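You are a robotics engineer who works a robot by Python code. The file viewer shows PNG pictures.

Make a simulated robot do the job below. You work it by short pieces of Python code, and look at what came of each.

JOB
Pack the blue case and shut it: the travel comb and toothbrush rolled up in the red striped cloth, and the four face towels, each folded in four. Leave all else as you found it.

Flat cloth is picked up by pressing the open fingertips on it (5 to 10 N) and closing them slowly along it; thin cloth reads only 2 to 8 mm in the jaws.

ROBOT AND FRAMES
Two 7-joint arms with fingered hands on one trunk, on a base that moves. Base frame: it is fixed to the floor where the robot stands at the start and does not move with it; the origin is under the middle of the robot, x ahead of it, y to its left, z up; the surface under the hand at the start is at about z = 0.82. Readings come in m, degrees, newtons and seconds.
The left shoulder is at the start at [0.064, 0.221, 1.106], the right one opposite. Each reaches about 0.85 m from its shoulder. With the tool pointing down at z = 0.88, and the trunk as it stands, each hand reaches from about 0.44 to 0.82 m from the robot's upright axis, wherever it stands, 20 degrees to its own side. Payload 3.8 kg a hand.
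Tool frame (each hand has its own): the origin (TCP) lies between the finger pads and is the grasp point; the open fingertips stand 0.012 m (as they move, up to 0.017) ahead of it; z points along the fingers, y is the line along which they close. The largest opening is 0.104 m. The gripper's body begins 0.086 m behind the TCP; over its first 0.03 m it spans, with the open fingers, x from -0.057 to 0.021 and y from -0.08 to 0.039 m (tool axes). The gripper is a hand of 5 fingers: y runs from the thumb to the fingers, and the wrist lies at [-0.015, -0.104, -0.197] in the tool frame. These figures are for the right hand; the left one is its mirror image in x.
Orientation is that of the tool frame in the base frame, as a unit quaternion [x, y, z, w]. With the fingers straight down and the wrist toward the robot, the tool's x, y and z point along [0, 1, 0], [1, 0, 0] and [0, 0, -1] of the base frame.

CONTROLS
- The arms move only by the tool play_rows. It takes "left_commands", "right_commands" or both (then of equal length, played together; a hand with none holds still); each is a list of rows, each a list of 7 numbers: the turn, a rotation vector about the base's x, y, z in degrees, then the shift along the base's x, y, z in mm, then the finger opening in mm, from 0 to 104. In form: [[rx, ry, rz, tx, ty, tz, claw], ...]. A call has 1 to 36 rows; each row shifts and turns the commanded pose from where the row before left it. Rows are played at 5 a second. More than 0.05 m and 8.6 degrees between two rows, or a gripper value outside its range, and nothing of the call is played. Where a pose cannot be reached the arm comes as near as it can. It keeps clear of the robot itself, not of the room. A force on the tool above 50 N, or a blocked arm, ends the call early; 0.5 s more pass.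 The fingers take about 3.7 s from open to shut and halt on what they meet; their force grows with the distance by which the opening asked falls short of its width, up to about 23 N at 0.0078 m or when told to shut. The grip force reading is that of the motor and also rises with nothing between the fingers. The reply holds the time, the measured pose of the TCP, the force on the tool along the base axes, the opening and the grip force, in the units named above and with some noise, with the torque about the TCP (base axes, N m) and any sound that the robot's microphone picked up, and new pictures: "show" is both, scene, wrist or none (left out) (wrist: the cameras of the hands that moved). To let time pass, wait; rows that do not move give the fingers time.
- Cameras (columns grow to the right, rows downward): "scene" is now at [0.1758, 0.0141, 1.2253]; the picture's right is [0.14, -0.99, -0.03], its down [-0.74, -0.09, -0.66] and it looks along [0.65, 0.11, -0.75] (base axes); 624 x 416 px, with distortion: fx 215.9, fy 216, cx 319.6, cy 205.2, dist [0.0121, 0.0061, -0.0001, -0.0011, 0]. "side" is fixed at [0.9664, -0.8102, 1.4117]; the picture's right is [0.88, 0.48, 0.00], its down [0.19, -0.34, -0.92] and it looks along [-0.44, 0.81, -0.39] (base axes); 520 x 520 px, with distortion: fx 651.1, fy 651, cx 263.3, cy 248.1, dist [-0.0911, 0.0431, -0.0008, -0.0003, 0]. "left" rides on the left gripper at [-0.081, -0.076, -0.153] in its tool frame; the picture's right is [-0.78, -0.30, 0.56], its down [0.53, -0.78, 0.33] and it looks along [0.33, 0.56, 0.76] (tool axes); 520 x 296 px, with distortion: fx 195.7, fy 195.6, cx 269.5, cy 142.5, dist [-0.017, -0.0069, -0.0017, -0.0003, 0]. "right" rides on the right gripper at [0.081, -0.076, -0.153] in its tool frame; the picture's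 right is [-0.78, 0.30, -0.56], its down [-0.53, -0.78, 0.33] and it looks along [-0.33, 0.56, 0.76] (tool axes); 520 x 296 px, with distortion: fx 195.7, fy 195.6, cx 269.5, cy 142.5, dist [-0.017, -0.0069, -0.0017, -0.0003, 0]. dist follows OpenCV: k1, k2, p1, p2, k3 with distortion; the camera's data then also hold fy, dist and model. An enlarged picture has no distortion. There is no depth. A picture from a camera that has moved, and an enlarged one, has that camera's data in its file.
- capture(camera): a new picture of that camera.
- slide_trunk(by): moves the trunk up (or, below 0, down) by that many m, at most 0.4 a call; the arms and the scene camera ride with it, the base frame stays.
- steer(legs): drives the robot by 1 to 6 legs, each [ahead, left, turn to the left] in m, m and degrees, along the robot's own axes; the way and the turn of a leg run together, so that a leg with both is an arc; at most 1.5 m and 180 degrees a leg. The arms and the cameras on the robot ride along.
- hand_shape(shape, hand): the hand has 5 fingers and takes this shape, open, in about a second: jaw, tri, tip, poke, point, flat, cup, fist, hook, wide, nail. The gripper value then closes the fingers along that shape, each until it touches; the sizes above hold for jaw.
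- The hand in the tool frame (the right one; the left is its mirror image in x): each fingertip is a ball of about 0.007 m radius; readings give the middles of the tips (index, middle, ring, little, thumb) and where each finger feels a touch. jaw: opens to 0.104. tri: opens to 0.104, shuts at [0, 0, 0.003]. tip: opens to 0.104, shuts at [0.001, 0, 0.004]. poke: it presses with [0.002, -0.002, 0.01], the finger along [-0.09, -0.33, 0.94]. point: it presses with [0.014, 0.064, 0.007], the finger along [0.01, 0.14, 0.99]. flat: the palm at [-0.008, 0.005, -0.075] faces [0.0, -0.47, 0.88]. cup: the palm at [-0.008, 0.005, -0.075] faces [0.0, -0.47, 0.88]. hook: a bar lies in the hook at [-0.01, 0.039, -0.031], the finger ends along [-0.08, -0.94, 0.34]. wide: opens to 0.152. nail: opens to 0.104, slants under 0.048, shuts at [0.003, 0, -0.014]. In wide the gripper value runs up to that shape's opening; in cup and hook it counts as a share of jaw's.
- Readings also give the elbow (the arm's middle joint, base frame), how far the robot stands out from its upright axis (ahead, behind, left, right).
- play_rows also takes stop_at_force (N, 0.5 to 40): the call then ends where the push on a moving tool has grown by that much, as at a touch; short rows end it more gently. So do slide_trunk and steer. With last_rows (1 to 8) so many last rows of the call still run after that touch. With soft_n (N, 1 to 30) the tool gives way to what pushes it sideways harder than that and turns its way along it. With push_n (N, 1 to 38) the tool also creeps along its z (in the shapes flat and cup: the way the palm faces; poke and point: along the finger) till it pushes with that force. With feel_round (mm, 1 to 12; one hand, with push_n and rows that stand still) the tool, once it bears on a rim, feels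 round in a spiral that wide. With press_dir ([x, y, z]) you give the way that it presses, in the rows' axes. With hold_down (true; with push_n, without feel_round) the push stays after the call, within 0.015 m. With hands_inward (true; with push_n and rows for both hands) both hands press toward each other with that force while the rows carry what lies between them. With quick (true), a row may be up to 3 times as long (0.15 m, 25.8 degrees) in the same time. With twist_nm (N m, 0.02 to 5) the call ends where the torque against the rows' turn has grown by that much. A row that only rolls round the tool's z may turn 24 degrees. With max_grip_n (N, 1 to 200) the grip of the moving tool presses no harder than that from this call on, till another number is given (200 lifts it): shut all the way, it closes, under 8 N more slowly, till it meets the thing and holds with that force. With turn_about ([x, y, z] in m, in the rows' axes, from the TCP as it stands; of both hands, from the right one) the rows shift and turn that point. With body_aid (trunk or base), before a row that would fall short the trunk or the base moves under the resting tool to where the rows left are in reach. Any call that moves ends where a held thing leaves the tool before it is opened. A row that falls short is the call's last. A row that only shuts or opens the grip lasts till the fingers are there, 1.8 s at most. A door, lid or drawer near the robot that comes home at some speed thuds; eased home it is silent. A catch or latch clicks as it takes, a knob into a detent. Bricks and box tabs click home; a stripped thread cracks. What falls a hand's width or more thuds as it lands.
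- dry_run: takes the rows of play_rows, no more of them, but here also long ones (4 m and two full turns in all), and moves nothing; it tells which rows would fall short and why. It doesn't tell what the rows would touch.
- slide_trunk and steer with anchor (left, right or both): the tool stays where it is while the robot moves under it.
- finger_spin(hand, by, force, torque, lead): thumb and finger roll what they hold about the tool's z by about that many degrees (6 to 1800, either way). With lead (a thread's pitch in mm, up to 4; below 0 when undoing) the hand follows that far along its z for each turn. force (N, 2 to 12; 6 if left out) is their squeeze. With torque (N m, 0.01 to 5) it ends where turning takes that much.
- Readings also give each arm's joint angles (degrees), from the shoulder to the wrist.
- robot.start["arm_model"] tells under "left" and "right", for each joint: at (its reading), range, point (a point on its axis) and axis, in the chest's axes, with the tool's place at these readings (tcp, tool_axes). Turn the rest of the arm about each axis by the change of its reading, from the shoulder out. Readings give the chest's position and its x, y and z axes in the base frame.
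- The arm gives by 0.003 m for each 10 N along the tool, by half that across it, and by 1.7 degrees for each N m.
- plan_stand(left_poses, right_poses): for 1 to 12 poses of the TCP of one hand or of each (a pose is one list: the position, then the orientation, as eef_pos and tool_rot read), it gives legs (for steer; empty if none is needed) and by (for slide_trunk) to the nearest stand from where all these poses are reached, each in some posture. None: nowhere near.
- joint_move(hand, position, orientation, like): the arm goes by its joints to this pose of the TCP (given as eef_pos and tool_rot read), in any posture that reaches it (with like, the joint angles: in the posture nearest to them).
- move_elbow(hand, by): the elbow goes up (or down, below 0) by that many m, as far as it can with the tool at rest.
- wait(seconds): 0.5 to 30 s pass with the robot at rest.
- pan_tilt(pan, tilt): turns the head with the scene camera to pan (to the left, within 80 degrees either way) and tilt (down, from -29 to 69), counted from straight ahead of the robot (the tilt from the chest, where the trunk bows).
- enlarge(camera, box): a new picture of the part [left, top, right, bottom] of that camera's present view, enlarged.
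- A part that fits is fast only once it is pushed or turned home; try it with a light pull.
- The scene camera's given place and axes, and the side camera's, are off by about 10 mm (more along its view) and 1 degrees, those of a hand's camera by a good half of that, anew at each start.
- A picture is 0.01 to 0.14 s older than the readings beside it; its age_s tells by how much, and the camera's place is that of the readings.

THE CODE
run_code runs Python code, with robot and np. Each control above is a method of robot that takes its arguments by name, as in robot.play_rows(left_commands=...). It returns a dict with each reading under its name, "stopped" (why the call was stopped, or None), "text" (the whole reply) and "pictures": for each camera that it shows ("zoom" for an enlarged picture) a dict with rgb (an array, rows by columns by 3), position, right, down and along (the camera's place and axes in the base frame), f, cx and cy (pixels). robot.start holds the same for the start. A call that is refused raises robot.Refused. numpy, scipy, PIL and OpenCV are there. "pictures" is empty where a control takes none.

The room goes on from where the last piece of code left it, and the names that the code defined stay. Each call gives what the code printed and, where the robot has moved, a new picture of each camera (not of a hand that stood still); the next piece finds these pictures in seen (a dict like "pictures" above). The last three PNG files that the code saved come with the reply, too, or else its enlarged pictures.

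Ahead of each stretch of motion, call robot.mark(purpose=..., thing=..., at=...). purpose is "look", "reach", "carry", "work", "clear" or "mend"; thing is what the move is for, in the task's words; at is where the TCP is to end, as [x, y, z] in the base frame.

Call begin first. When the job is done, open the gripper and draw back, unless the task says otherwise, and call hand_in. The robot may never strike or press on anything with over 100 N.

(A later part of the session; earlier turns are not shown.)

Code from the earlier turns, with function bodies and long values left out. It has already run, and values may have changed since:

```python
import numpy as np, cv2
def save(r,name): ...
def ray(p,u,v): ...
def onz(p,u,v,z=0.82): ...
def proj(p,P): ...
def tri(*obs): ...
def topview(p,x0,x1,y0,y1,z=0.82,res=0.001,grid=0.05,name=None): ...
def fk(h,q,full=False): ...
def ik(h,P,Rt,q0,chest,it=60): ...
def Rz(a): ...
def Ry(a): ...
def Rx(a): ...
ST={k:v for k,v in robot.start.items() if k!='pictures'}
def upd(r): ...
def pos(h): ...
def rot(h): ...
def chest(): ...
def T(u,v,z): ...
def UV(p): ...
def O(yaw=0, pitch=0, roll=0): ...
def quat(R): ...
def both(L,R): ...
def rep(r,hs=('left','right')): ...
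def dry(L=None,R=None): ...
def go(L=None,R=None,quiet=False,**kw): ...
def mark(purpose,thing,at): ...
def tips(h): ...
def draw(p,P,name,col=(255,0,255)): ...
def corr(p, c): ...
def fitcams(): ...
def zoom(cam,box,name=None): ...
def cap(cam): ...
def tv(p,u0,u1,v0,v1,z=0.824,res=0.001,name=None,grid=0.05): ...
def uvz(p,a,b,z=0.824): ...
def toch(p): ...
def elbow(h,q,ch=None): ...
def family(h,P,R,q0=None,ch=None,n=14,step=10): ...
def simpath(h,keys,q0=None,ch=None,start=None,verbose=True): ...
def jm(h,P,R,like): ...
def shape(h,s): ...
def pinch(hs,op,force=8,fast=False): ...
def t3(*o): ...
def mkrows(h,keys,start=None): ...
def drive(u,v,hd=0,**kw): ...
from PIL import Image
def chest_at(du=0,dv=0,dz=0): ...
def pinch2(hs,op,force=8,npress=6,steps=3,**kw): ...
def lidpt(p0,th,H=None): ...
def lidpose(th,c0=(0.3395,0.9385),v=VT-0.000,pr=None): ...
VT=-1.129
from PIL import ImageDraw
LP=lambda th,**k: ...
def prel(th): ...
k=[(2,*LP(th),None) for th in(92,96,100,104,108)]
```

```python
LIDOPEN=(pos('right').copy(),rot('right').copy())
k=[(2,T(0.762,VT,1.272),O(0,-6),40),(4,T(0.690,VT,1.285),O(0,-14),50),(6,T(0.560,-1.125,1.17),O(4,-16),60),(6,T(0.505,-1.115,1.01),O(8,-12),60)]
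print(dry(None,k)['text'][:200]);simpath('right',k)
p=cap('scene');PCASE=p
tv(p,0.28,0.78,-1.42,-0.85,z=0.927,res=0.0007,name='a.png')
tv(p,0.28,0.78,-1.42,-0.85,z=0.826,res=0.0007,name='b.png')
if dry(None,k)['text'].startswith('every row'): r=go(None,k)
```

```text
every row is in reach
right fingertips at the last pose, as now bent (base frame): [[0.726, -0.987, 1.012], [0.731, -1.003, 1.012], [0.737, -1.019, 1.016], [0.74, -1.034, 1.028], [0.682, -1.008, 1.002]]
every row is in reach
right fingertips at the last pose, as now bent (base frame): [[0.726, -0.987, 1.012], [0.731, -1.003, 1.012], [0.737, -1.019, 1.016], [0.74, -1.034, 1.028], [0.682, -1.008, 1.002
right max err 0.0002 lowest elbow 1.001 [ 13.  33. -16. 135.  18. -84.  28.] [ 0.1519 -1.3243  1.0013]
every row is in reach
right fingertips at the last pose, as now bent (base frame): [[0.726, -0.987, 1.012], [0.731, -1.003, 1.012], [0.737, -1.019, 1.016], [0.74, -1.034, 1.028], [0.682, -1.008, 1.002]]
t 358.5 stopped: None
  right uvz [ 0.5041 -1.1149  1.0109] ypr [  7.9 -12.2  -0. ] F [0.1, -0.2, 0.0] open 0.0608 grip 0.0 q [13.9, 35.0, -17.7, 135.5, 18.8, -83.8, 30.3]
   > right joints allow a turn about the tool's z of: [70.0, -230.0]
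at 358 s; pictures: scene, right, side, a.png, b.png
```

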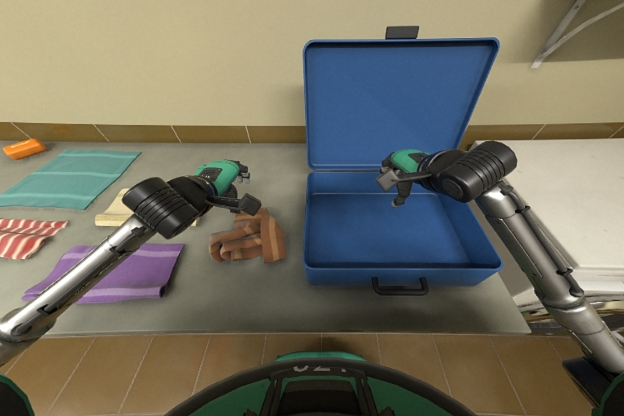

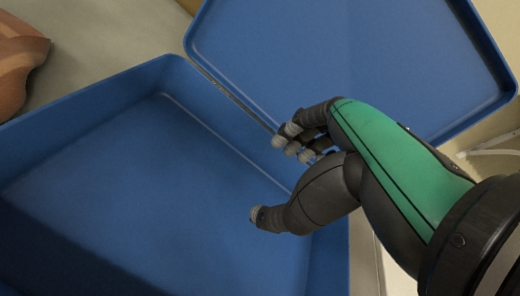

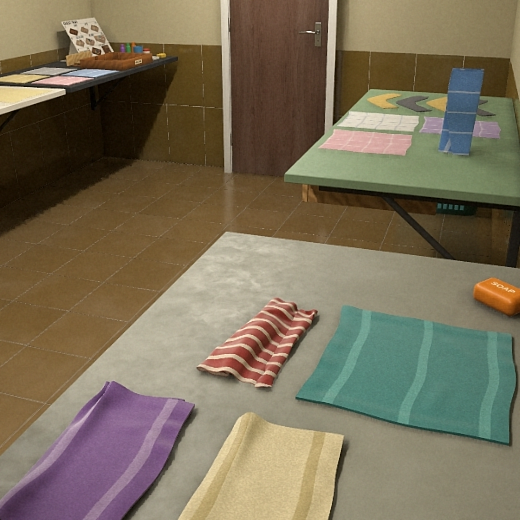

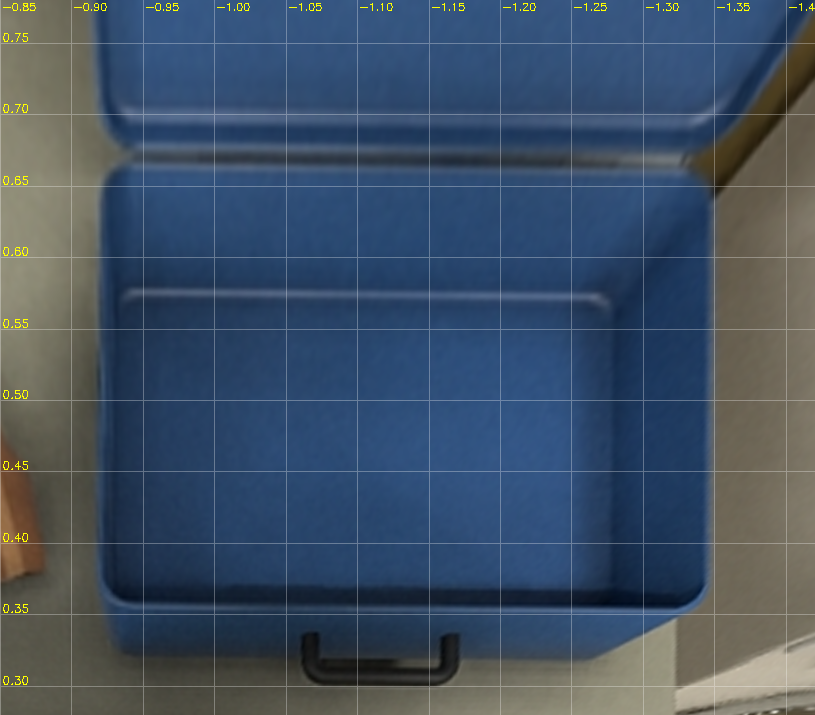

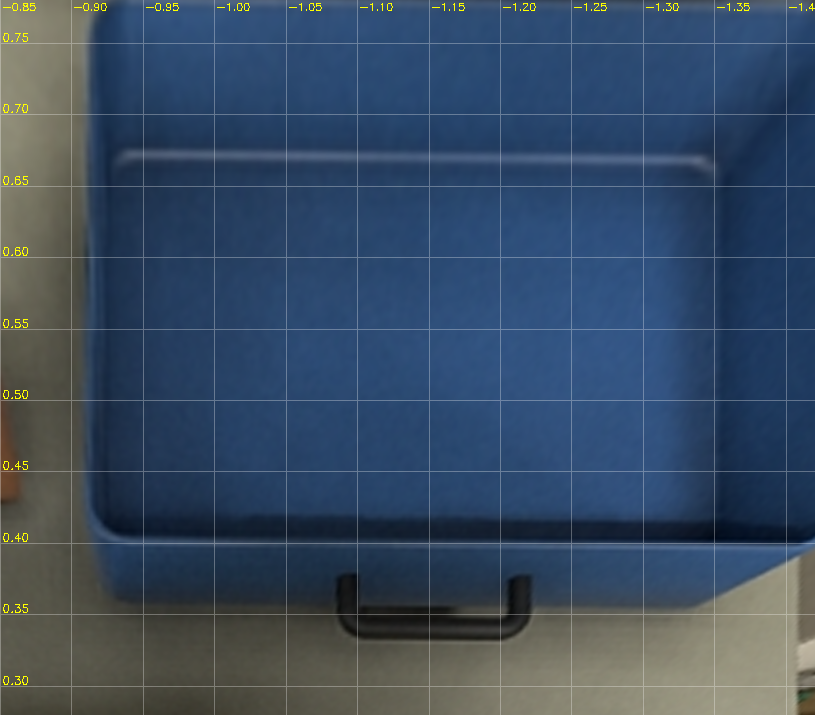

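```python
mark('reach','red striped cloth roll',T(0.47,-0.182,0.84))
drive(-0.01,-0.085,0)
p=cap('scene');tv(p,0.38,0.64,-0.25,0.11,z=0.835,res=0.0004,grid=0.02,name='a.png')
zs=zoom('side',[180,280,340,400],'b.png')
zc=zoom('scene',[265,180,375,253],'c.png')
```

```text
t 364.2 stopped: None
  left uvz [0.4334 0.1058 0.9996] ypr [ -2.3 -20.2   0.1] F [-0.1, -0.6, -0.1] open 0.0598 grip 0.2 q [8.2, 47.0, -22.1, 139.3, 8.6, -72.8, 46.6]
  right uvz [ 0.4394 -0.2331  1.0104] ypr [  8.1 -12.2  -0.1] F [0.2, -0.3, -0.1] open 0.0608 grip 0.1 q [13.9, 35.0, -17.7, 135.5, 18.8, -83.8, 30.4]
robot uv [-0.0131 -0.0726] hd 0.4 [0.51, 0.36, 0.5, 0.46]
at 364 s; pictures: scene, right, left, side, a.png, b.png, c.png
```

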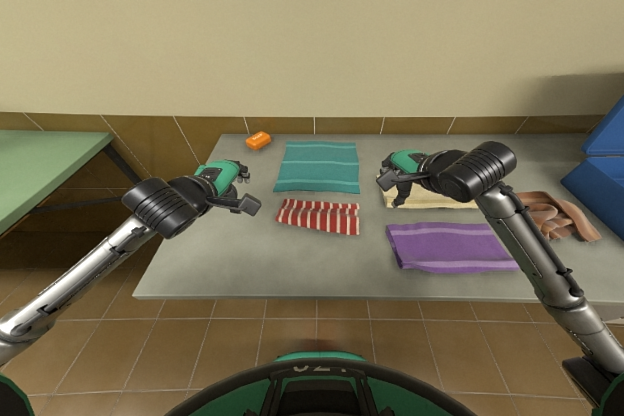

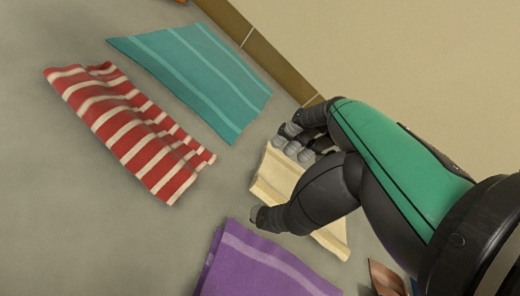

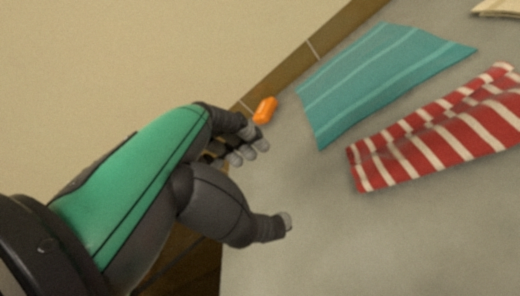

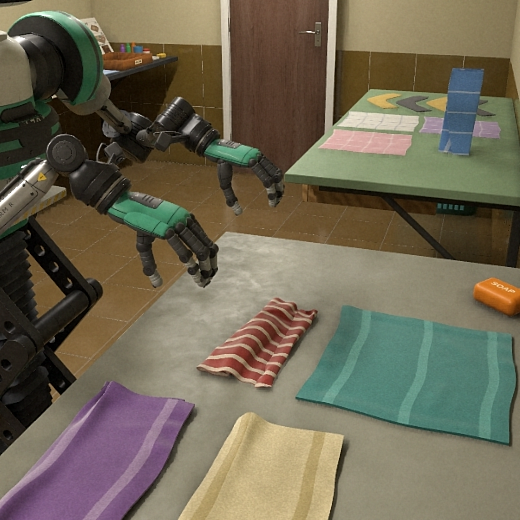

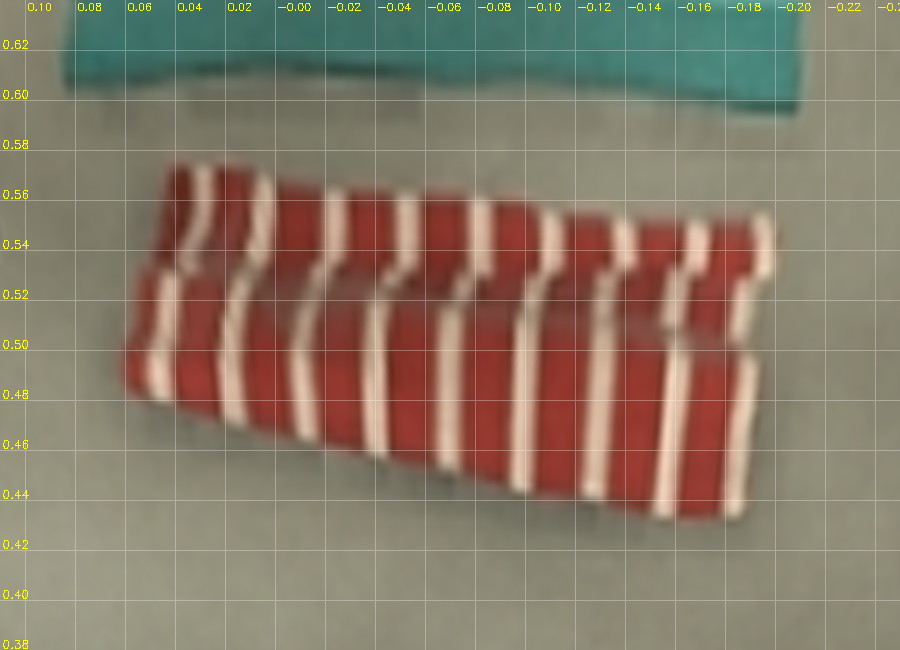

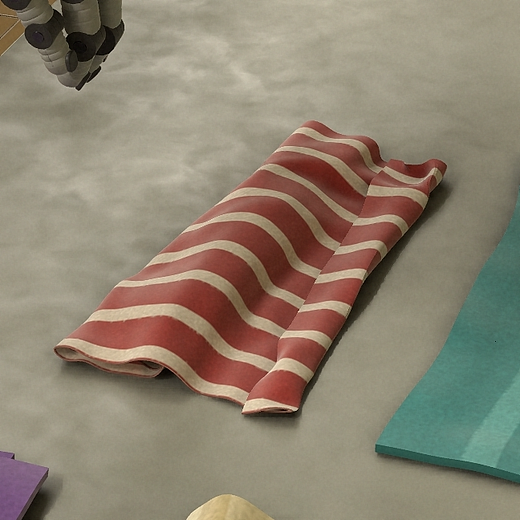

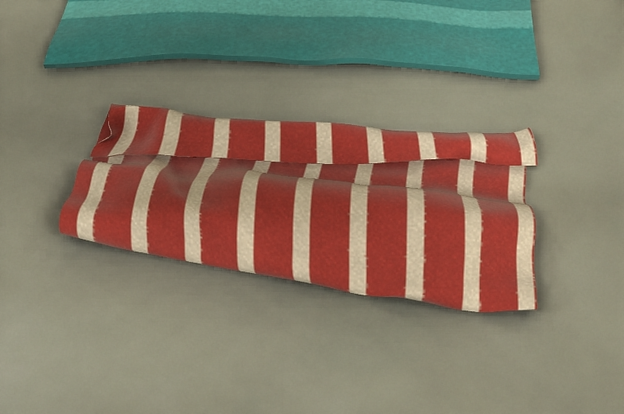

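```python
z1=zoom('side',[190,340,280,400],'a.png')
z2=zoom('right',[130,130,230,220],'b.png')
z3=zoom('left',[330,120,420,205],'c.png')
for n,px in(('R near',(58,349)),('R tube far',(160,372)),('R lip edge',(243,410)),('R far',(298,410)),('L near',(308,122)),('L valley',(385,163)),('L far',(445,167))):
    print(n,[uvz(zs,*px,z).round(3)[:2] for z in(0.824,0.83,0.836)])
print('R near',t3((zs,58,349),(zc,536,308)));print('R far',t3((zs,299,407),(zc,533,128)));print('R lipedge',t3((zs,243,410),(zc,537,165)))
print('L near',t3((zs,308,122),(zc,61,225)));print('L far',t3((zs,441,160),(zc,111,105)))
```

```text
R near [array([ 0.433, -0.18 ]), array([ 0.437, -0.188]), array([ 0.441, -0.196])]
R tube far [array([ 0.488, -0.183]), array([ 0.491, -0.191]), array([ 0.494, -0.2  ])]
R lip edge [array([ 0.535, -0.2  ]), array([ 0.538, -0.208]), array([ 0.541, -0.216])]
R far [array([ 0.56 , -0.193]), array([ 0.562, -0.201]), array([ 0.565, -0.209])]
L near [array([0.481, 0.083]), array([0.485, 0.072]), array([0.488, 0.061])]
L valley [array([0.538, 0.049]), array([0.54 , 0.038]), array([0.543, 0.028])]
L far [array([0.571, 0.054]), array([0.574, 0.044]), array([0.576, 0.033])]
R near (array([ 0.437 , -0.1897,  0.8305]), [0.0006, 0.0006])
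R far (array([ 0.561 , -0.202 ,  0.8305]), [0.0026, 0.0026])
R lipedge (array([ 0.5356, -0.203 ,  0.8254]), [0.0007, 0.0007])
L near (array([0.4876, 0.0586, 0.8361]), [0.0015, 0.0015])
L far (array([0.5721, 0.0399, 0.8362]), [0.0001, 0.0001])
at 364 s; pictures: a.png, b.png, c.png
```

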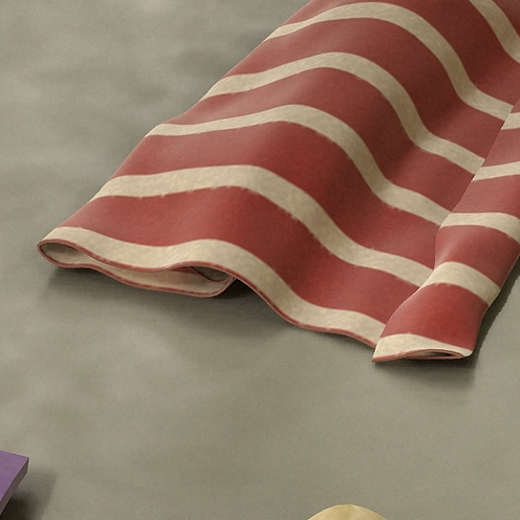

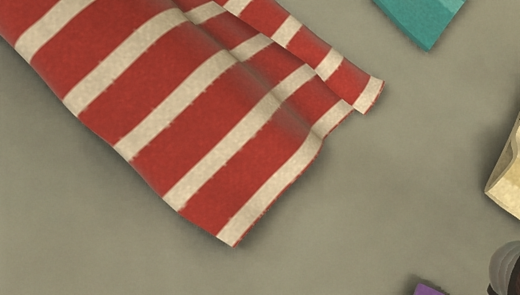

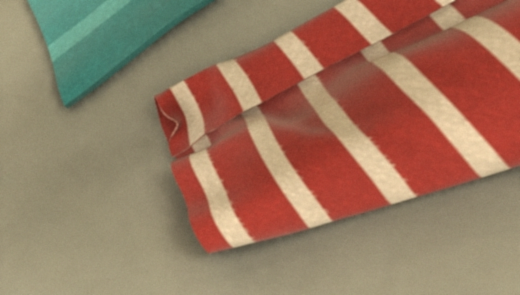

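```python
GL=np.array([0.499,0.036]);GR=np.array([0.469,-0.176])
RL=O(-11,-0.5,-5);RR=O(-5,-0.5,5)
kL=[(5,T(0.485,0.055,0.915),O(-8,-7,-4),56),(4,T(*GL,0.862),RL,54)]
kR=[(5,T(0.460,-0.190,0.918),O(-1,-5,4),72),(4,T(*GR,0.862),RR,76)]
t=dry(kL+[(2,T(*GL,0.834),None,None)],kR+[(2,T(*GR,0.834),None,None)])['text'];print(t[:300]);simpath('left',kL);simpath('right',kR)
if t.startswith('every row'):
    r=go(kL,kR)
    def over(cam,box,name,hs,dz=None):
        z=zoom(cam,box,name);im=Image.fromarray(z['rgb']);im=im.resize((im.width*2,im.height*2),Image.BICUBIC);d=ImageDraw.Draw(im)
        for h in hs:
            for X in tips(h):
                X=np.array(X,float);Y=X.copy();Y[2]=dz
                a=np.array(proj(z,X)).ravel()[:2]*2;b=np.array(proj(z,Y)).ravel()[:2]*2
                d.line([*a,*b],fill='cyan');d.ellipse([b[0]-4,b[1]-4,b[0]+4,b[1]+4],outline='cyan')
        im.save(name);return z
    over('right',[150,90,350,270],'a.png',['right'],0.83);over('left',[190,90,390,270],'b.png',['left'],0.83);over('side',[170,260,340,410],'c.png',['left','right'],0.83)
```

```text
every row is in reach
left fingertips at the last pose, as now bent (base frame): [[0.52, 0.123, 0.831], [0.52, 0.14, 0.83], [0.521, 0.157, 0.831], [0.523, 0.172, 0.843], [0.445, 0.129, 0.831]]
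right fingertips at the last pose, as now bent (base frame): [[0.53, -0.074, 0.831], [0.531, -0.091, 0.83], [0.534, -0.108, 0.832], [0.536, -0.123, 0.843], [0.456, -0.088, 0.831]]
every row is in reach
left fingertips at the last pose, as now bent (base frame): [[0.52, 0.123, 0.831], [0.52, 0.14, 0.83], [0.521, 0.157, 0.831], [0.523, 0.172, 0.843], [0.445, 0.129, 0.831]]
right fingertips at the last pose, as now bent (base frame): [[0.53, -0.074, 0.831], [0.531, -0.091, 0.83]
left max err 0.0003 lowest elbow 1.011 [ 26.  30. -37. 103.  24. -67.  31.] [0.1358 0.2781 1.0111]
right max err 0.0002 lowest elbow 0.975 [ 15.  20. -31. 110.   4. -78.  43.] [ 0.0993 -0.3821  0.9752]
t 366.4 stopped: None
  left uvz [0.4993 0.0365 0.8624] ypr [-11.   -0.7  -4.9] F [-0.1, -0.7, 0.2] open 0.0538 grip 0.0 q [25.6, 29.2, -36.4, 102.6, 23.4, -67.0, 30.4]
  right uvz [ 0.4684 -0.1755  0.862 ] ypr [-5.1 -0.5  4.9] F [0.0, -0.3, 0.1] open 0.0771 grip 0.1 q [14.8, 20.1, -30.2, 110.5, 3.2, -77.8, 42.2]
   > left joints allow a turn about the tool's z of: [140.0, -110.0]
   > right joints allow a turn about the tool's z of: [80.0, -220.0]
at 366 s; pictures: scene, right, left, side, a.png, b.png, c.png
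```

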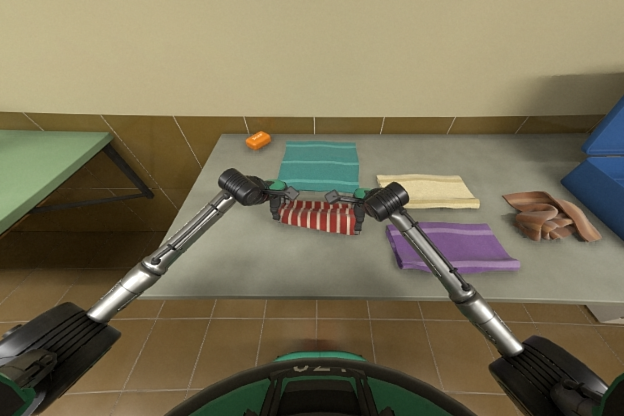

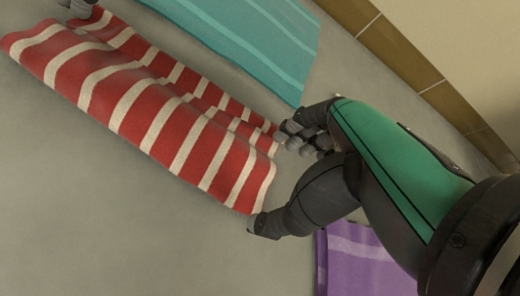

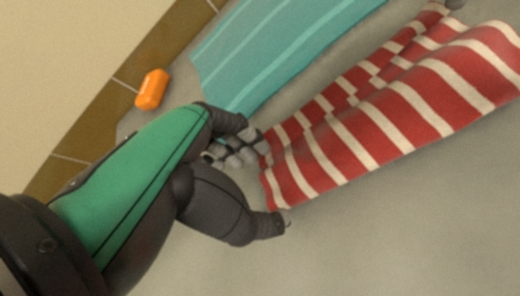

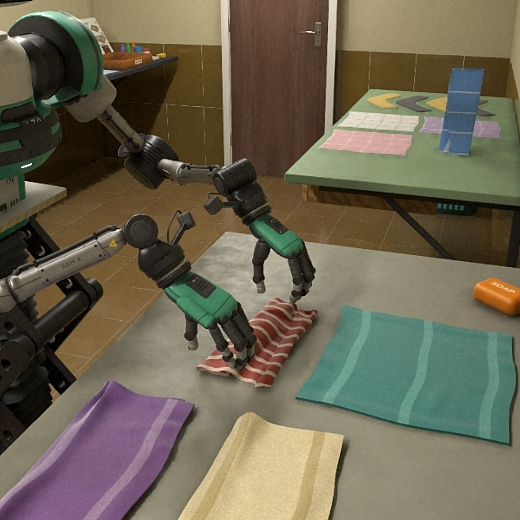

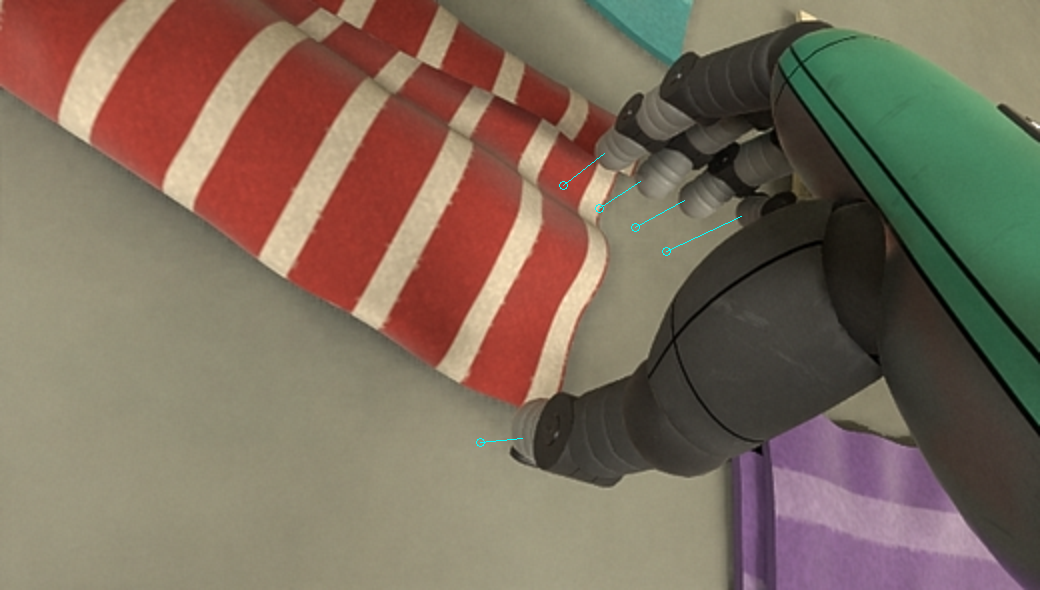

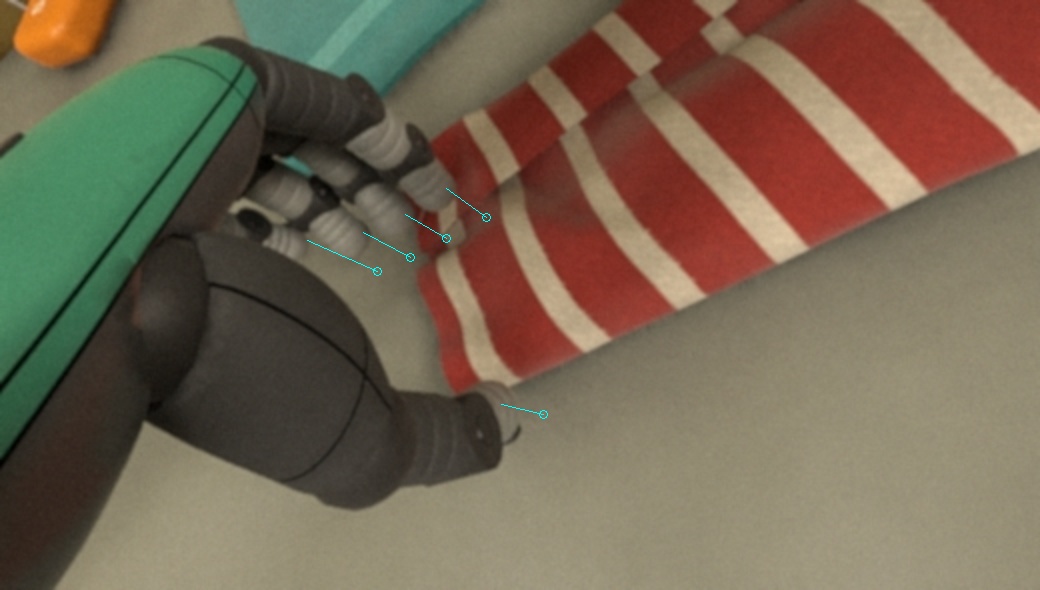

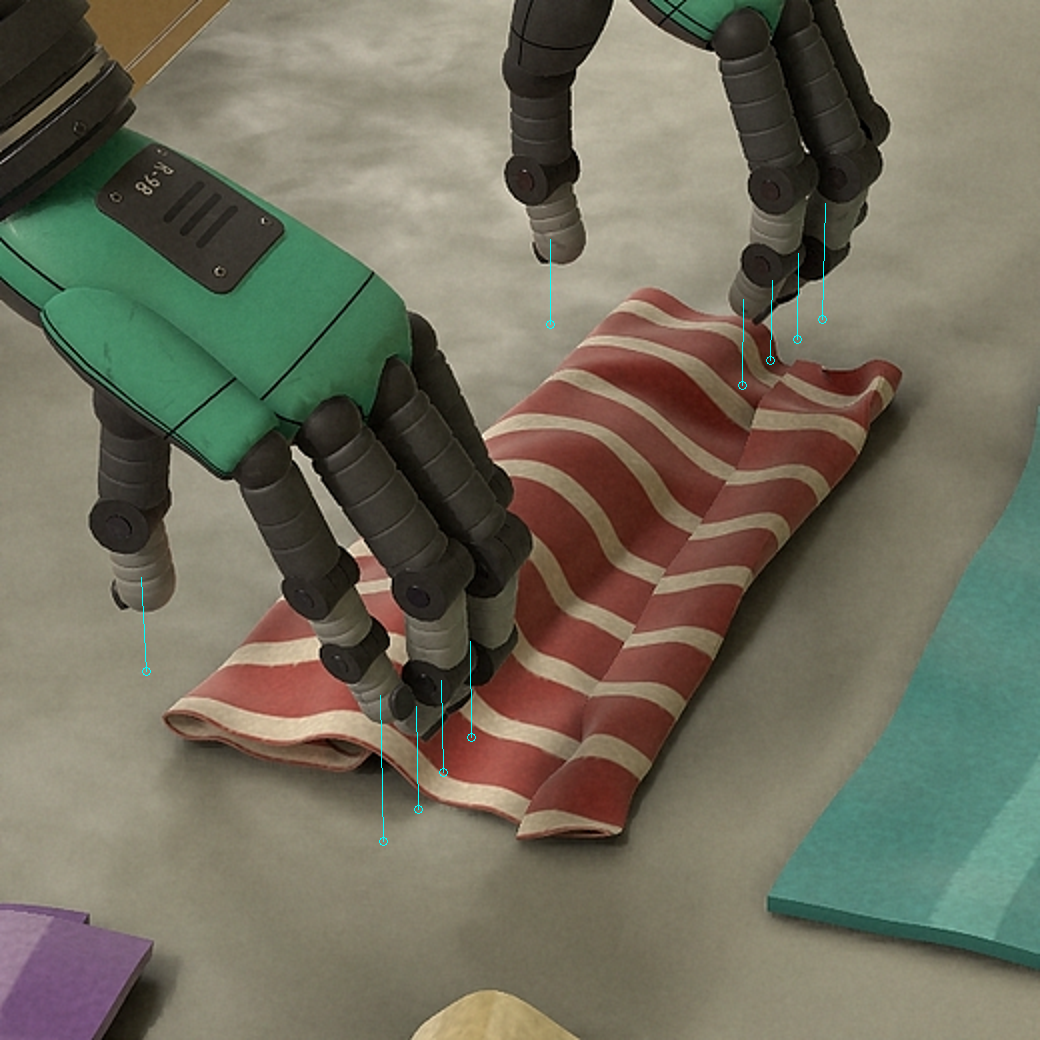

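```python
GL=np.array([0.4995,0.039]);GR=np.array([0.469,-0.176])
r=go([(3,T(*GL,0.836),RL,54)],[(3,T(*GR,0.836),RR,76)],quiet=True)
mark('work','red striped cloth roll',T(*GR,0.833))
r=go([(4,None,None,54)],[(4,None,None,76)],push_n=3,max_grip_n=4.5)
r=go([(4,None,None,0),(2,None,None,0)],[(4,None,None,0),(2,None,None,0)],push_n=2.5)
z=zoom('right',[150,90,350,270],'a.png');z=zoom('left',[190,90,390,270],'b.png');z=zoom('side',[180,280,340,400],'c.png')
```

```text
t 368.8 stopped: None
  left uvz [0.4989 0.039  0.8339] ypr [-11.   -0.3  -4.9] F [0.1, -0.2, 2.8] open 0.0538 grip 0.1 q [24.3, 28.6, -37.1, 99.0, 22.5, -63.0, 29.7]
  right uvz [ 0.4692 -0.1756  0.8325] ypr [-5.1 -0.8  4.9] F [0.2, -0.3, 2.4] open 0.0771 grip 0.0 q [13.2, 19.8, -30.9, 106.7, 1.6, -72.6, 42.9]
   > left_mean force: [0.08, -0.35, 1.65]
   > right_mean force: [0.19, -0.29, 0.79]
   > right_touch: [-, [-0.0161, 0.0453, 0.0116], -, -, -]
   > left joints allow a turn about the tool's z of: [130.0, -150.0]
   > right joints allow a turn about the tool's z of: [90.0, -210.0]
t 371.8 stopped: None
  left uvz [0.4991 0.0388 0.8331] ypr [-11.   -0.2  -5. ] F [0.3, -0.4, 2.4] open 0.0234 grip 4.5 q [24.3, 28.6, -37.1, 98.9, 22.5, -63.1, 29.6]
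  right uvz [ 0.4691 -0.176   0.8321] ypr [-5.  -0.7  4.9] F [0.7, -0.1, 2.0] open 0.033 grip 4.8 q [13.2, 19.9, -30.8, 106.7, 1.6, -72.7, 42.9]
   > left_mean force: [0.25, -0.4, 2.25]
   > right_mean force: [0.62, -0.16, 2.36]
   > right_touch: [-, [-0.0144, 0.022, 0.0111], -, -, -]
   > left joints allow a turn about the tool's z of: [130.0, -150.0]
   > right joints allow a turn about the tool's z of: [90.0, -210.0]
at 372 s; pictures: scene, right, left, side, a.png, b.png, c.png
```

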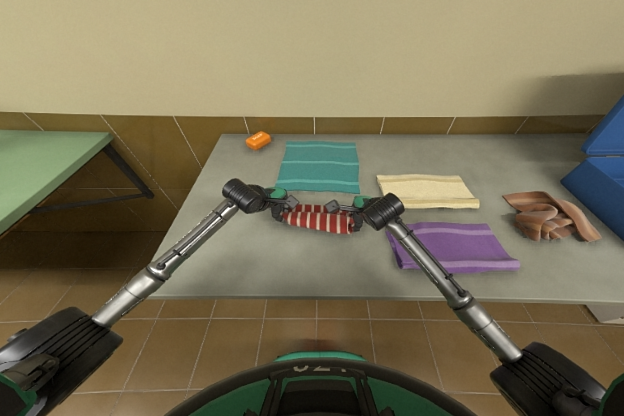

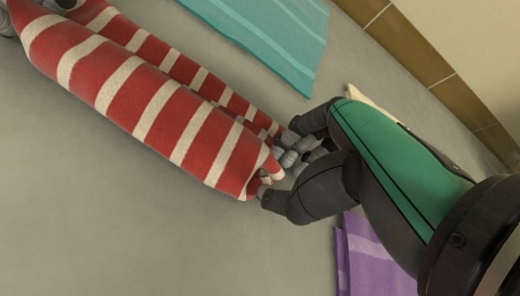

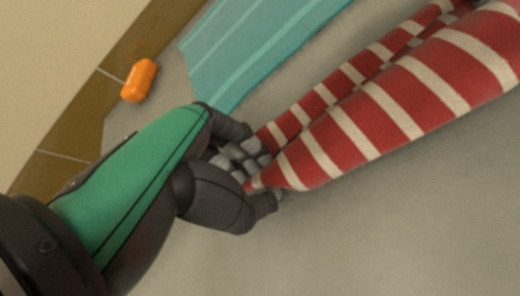

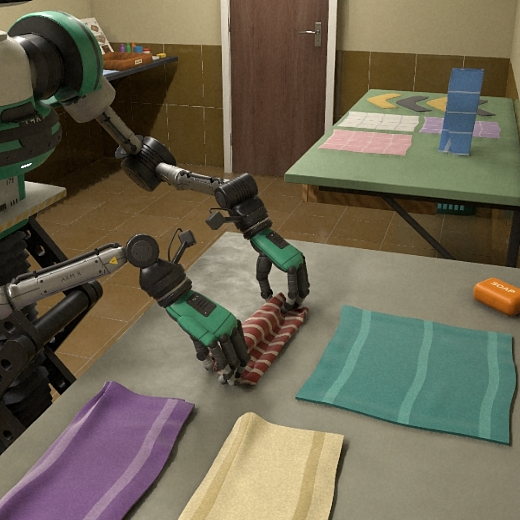

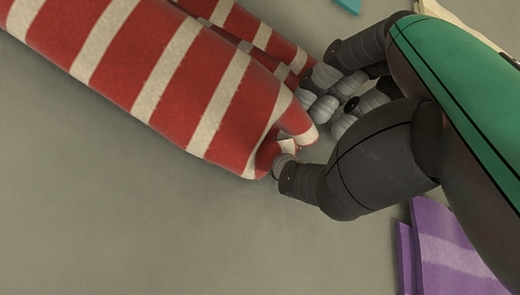

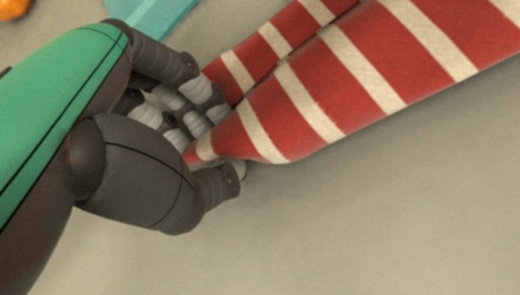

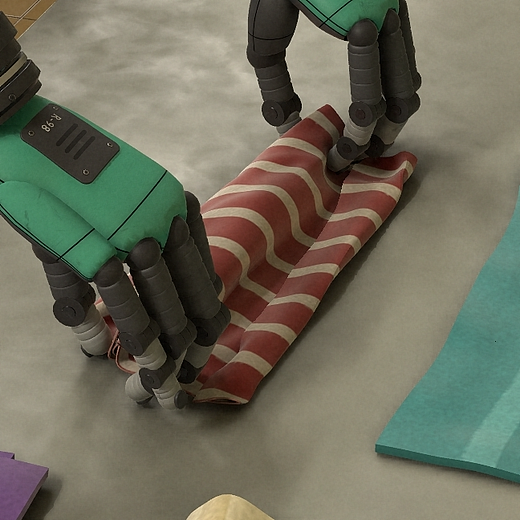

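```python
z1=zoom('right',[225,135,315,225],'a.png');z2=zoom('scene',[325,200,385,240],'b.png');z3=zoom('side',[190,325,270,395],'c.png')
print([UV(t).round(3) for t in tips('right')]);print([UV(t).round(3) for t in tips('left')])
```

```text
[array([ 0.49 , -0.172,  0.83 ]), array([ 0.492, -0.189,  0.829]), array([ 0.486, -0.206,  0.83 ]), array([ 0.508, -0.223,  0.842]), array([ 0.45 , -0.173,  0.83 ])]
[array([0.512, 0.03 , 0.831]), array([0.519, 0.046, 0.829]), array([0.518, 0.064, 0.831]), array([0.523, 0.079, 0.841]), array([0.485, 0.042, 0.832])]
at 375 s; pictures: a.png, b.png, c.png
```

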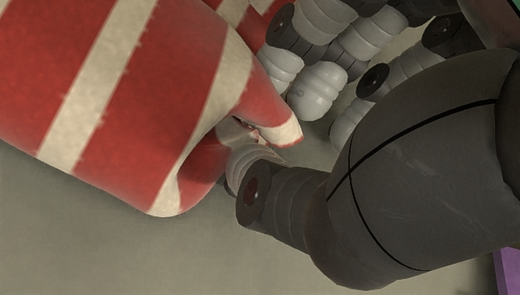

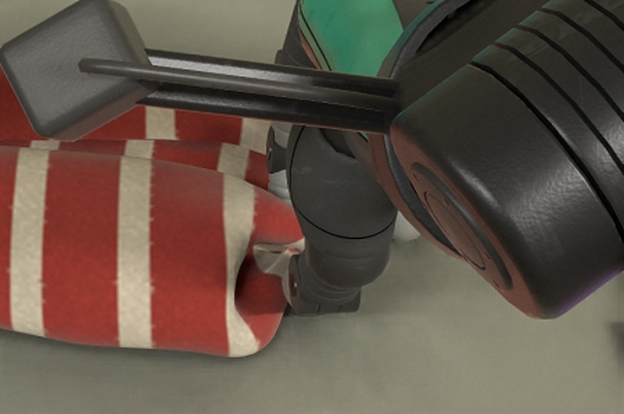

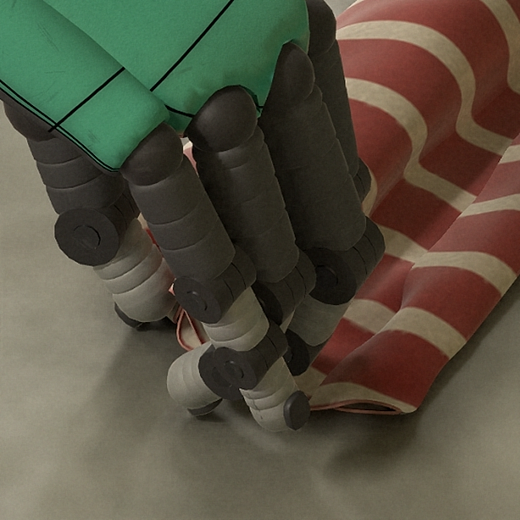

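```python
r=go([(5,None,None,0)],[(5,None,None,0)],push_n=1,max_grip_n=6.5)
z1=zoom('right',[215,125,325,235],'a.png');z2=zoom('left',[215,125,325,235],'b.png');z3=zoom('side',[180,280,340,400],'c.png')
print([UV(t).round(3) for t in tips('right')]);print([UV(t).round(3) for t in tips('left')])
```

```text
t 376.3 stopped: None
  left uvz [0.4991 0.0387 0.8333] ypr [-11.   -0.1  -4.9] F [0.3, -0.3, 1.4] open 0.0086 grip 7.0 q [24.3, 28.6, -37.1, 98.9, 22.6, -63.1, 29.6]
  right uvz [ 0.4692 -0.176   0.8321] ypr [-5.  -0.6  5. ] F [0.5, -0.2, 1.0] open 0.0182 grip 6.4 q [13.2, 19.9, -30.8, 106.7, 1.7, -72.7, 42.8]
   > left_mean force: [0.1, -0.43, 1.52]
   > right_mean force: [0.37, -0.26, 1.01]
   > left joints allow a turn about the tool's z of: [130.0, -150.0]
   > right joints allow a turn about the tool's z of: [90.0, -210.0]
[array([ 0.482, -0.17 ,  0.829]), array([ 0.483, -0.188,  0.828]), array([ 0.479, -0.203,  0.83 ]), array([ 0.509, -0.223,  0.842]), array([ 0.46 , -0.175,  0.832])]
[array([0.507, 0.03 , 0.83 ]), array([0.511, 0.048, 0.83 ]), array([0.51 , 0.064, 0.831]), array([0.515, 0.08 , 0.842]), array([0.491, 0.04 , 0.833])]
at 376 s; pictures: scene, right, left, side, a.png, b.png, c.png
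```

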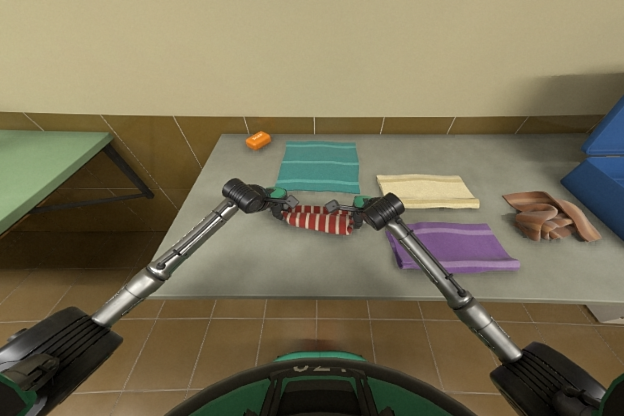

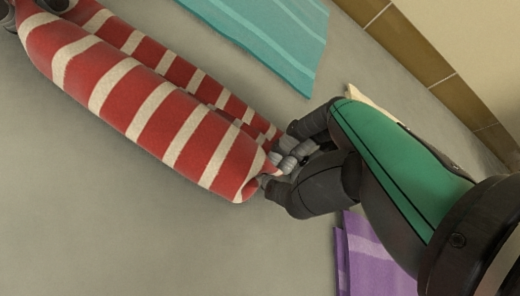

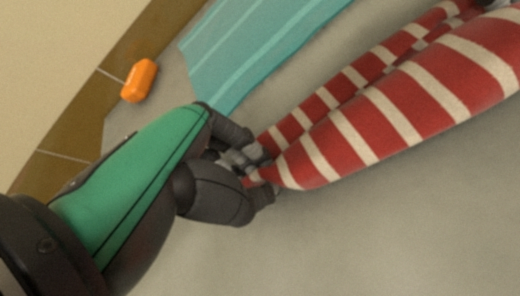

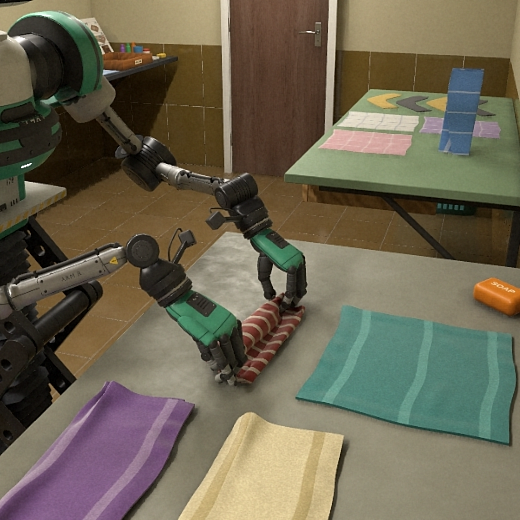

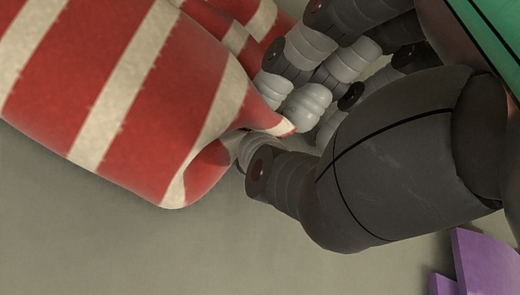

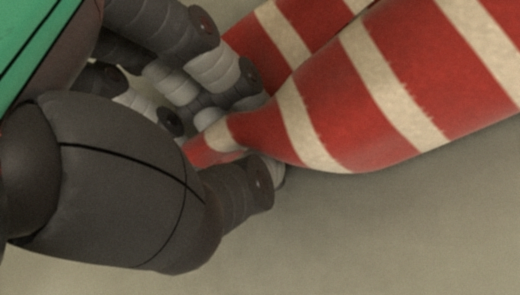

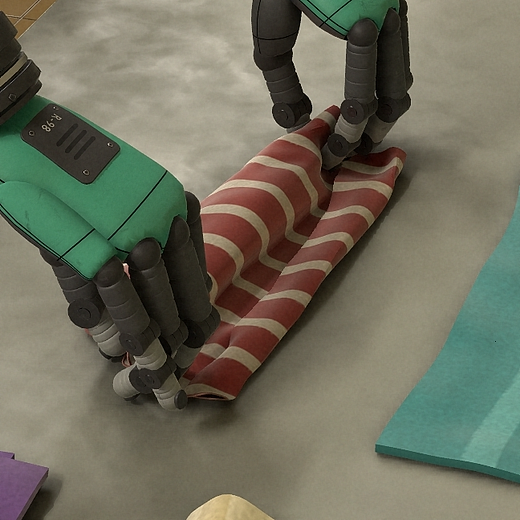

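```python
mark('carry','red striped cloth roll',T(0.58,-1.245,0.845))
r=go([(5,T(0.4985,0.038,0.868),None,None)],[(5,T(0.470,-0.175,0.868),None,None)],max_grip_n=7)
z1=zoom('right',[60,20,360,260],'a.png');z2=zoom('scene',[265,175,375,248],'b.png');z3=zoom('side',[180,265,340,400],'c.png')
```

```text
t 377.9 stopped: None
  left uvz [0.4983 0.0392 0.8679] ypr [-11.   -0.1  -5.1] F [-0.1, -0.6, -0.3] open 0.007 grip 6.8 q [26.0, 29.4, -35.7, 103.1, 24.4, -68.4, 29.9]
  right uvz [ 0.4702 -0.1744  0.868 ] ypr [-5.  -0.6  5. ] F [0.2, -0.3, -0.1] open 0.0144 grip 7.3 q [15.2, 19.5, -29.8, 110.8, 3.2, -78.6, 41.7]
   > left joints allow a turn about the tool's z of: [150.0, -100.0]
   > right joints allow a turn about the tool's z of: [80.0, -220.0]
at 378 s; pictures: scene, right, left, side, a.png, b.png, c.png
```

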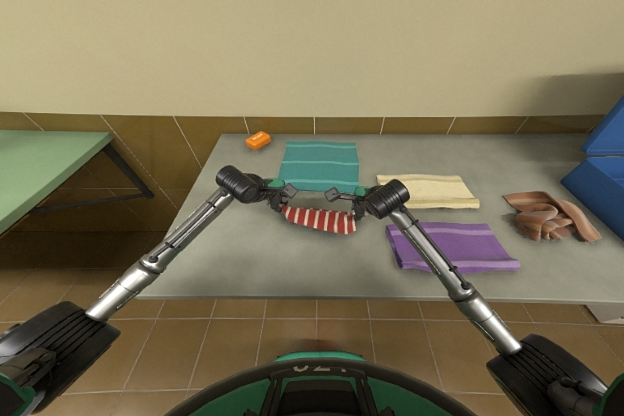

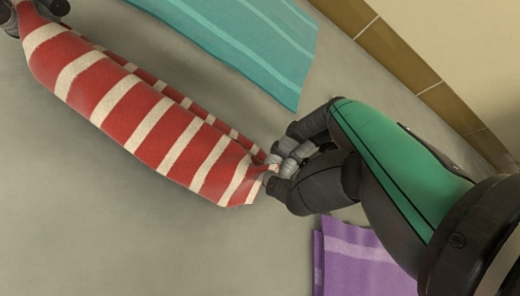

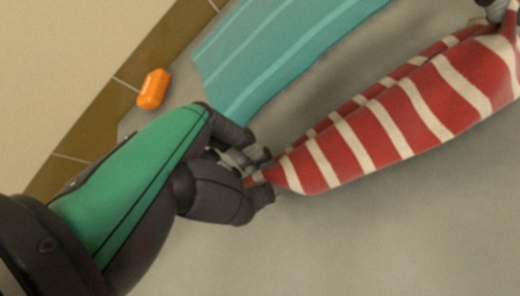

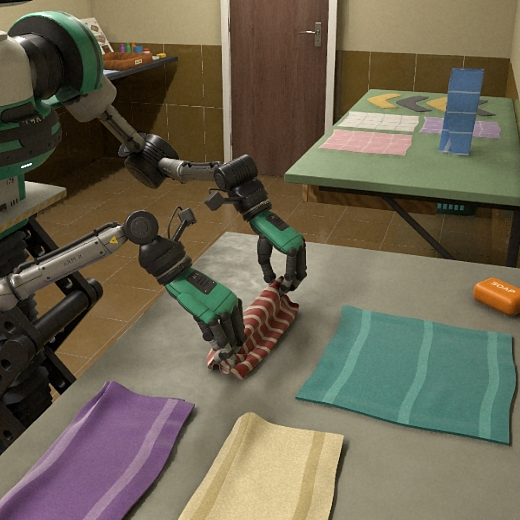

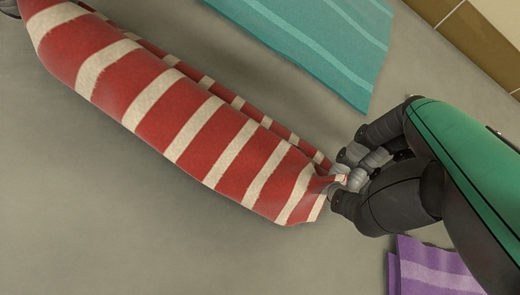

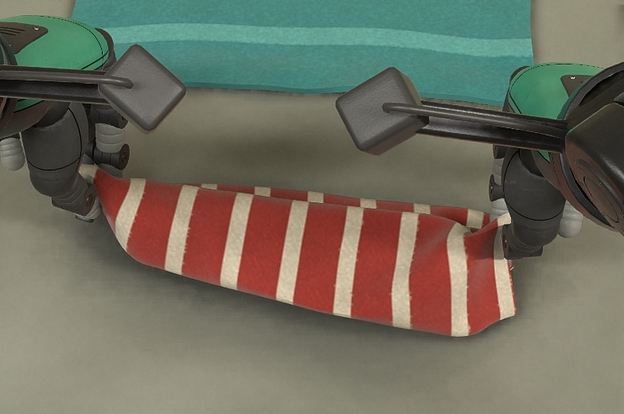

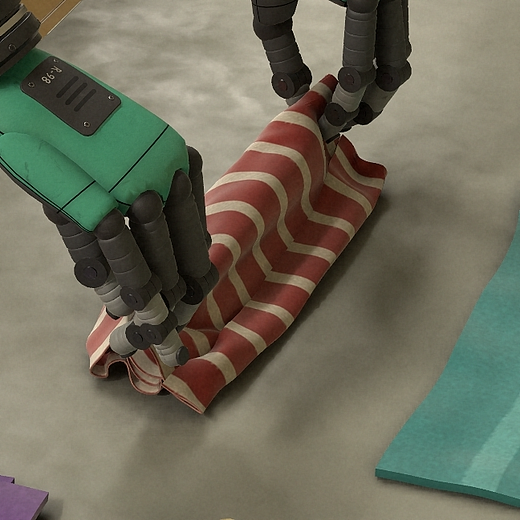

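```python
z1=zoom('side',[195,325,265,395],'a.png');z2=zoom('right',[210,130,320,240],'b.png');z3=zoom('left',[420,0,520,100],'c.png')
for n,z in(('a.png',z1),('b.png',z2),('c.png',z3)):
    im=Image.fromarray(z['rgb']);im.resize((im.width*2,im.height*2),Image.BICUBIC).save(n)
print([UV(t).round(3) for t in tips('right')]);print([UV(t).round(3) for t in tips('left')])
```

```text
[array([ 0.481, -0.169,  0.866]), array([ 0.481, -0.186,  0.864]), array([ 0.477, -0.202,  0.866]), array([ 0.509, -0.222,  0.878]), array([ 0.464, -0.172,  0.868])]
[array([0.506, 0.032, 0.865]), array([0.51 , 0.048, 0.864]), array([0.508, 0.065, 0.866]), array([0.513, 0.081, 0.877]), array([0.49 , 0.04 , 0.867])]
at 378 s; pictures: a.png, b.png, c.png
```

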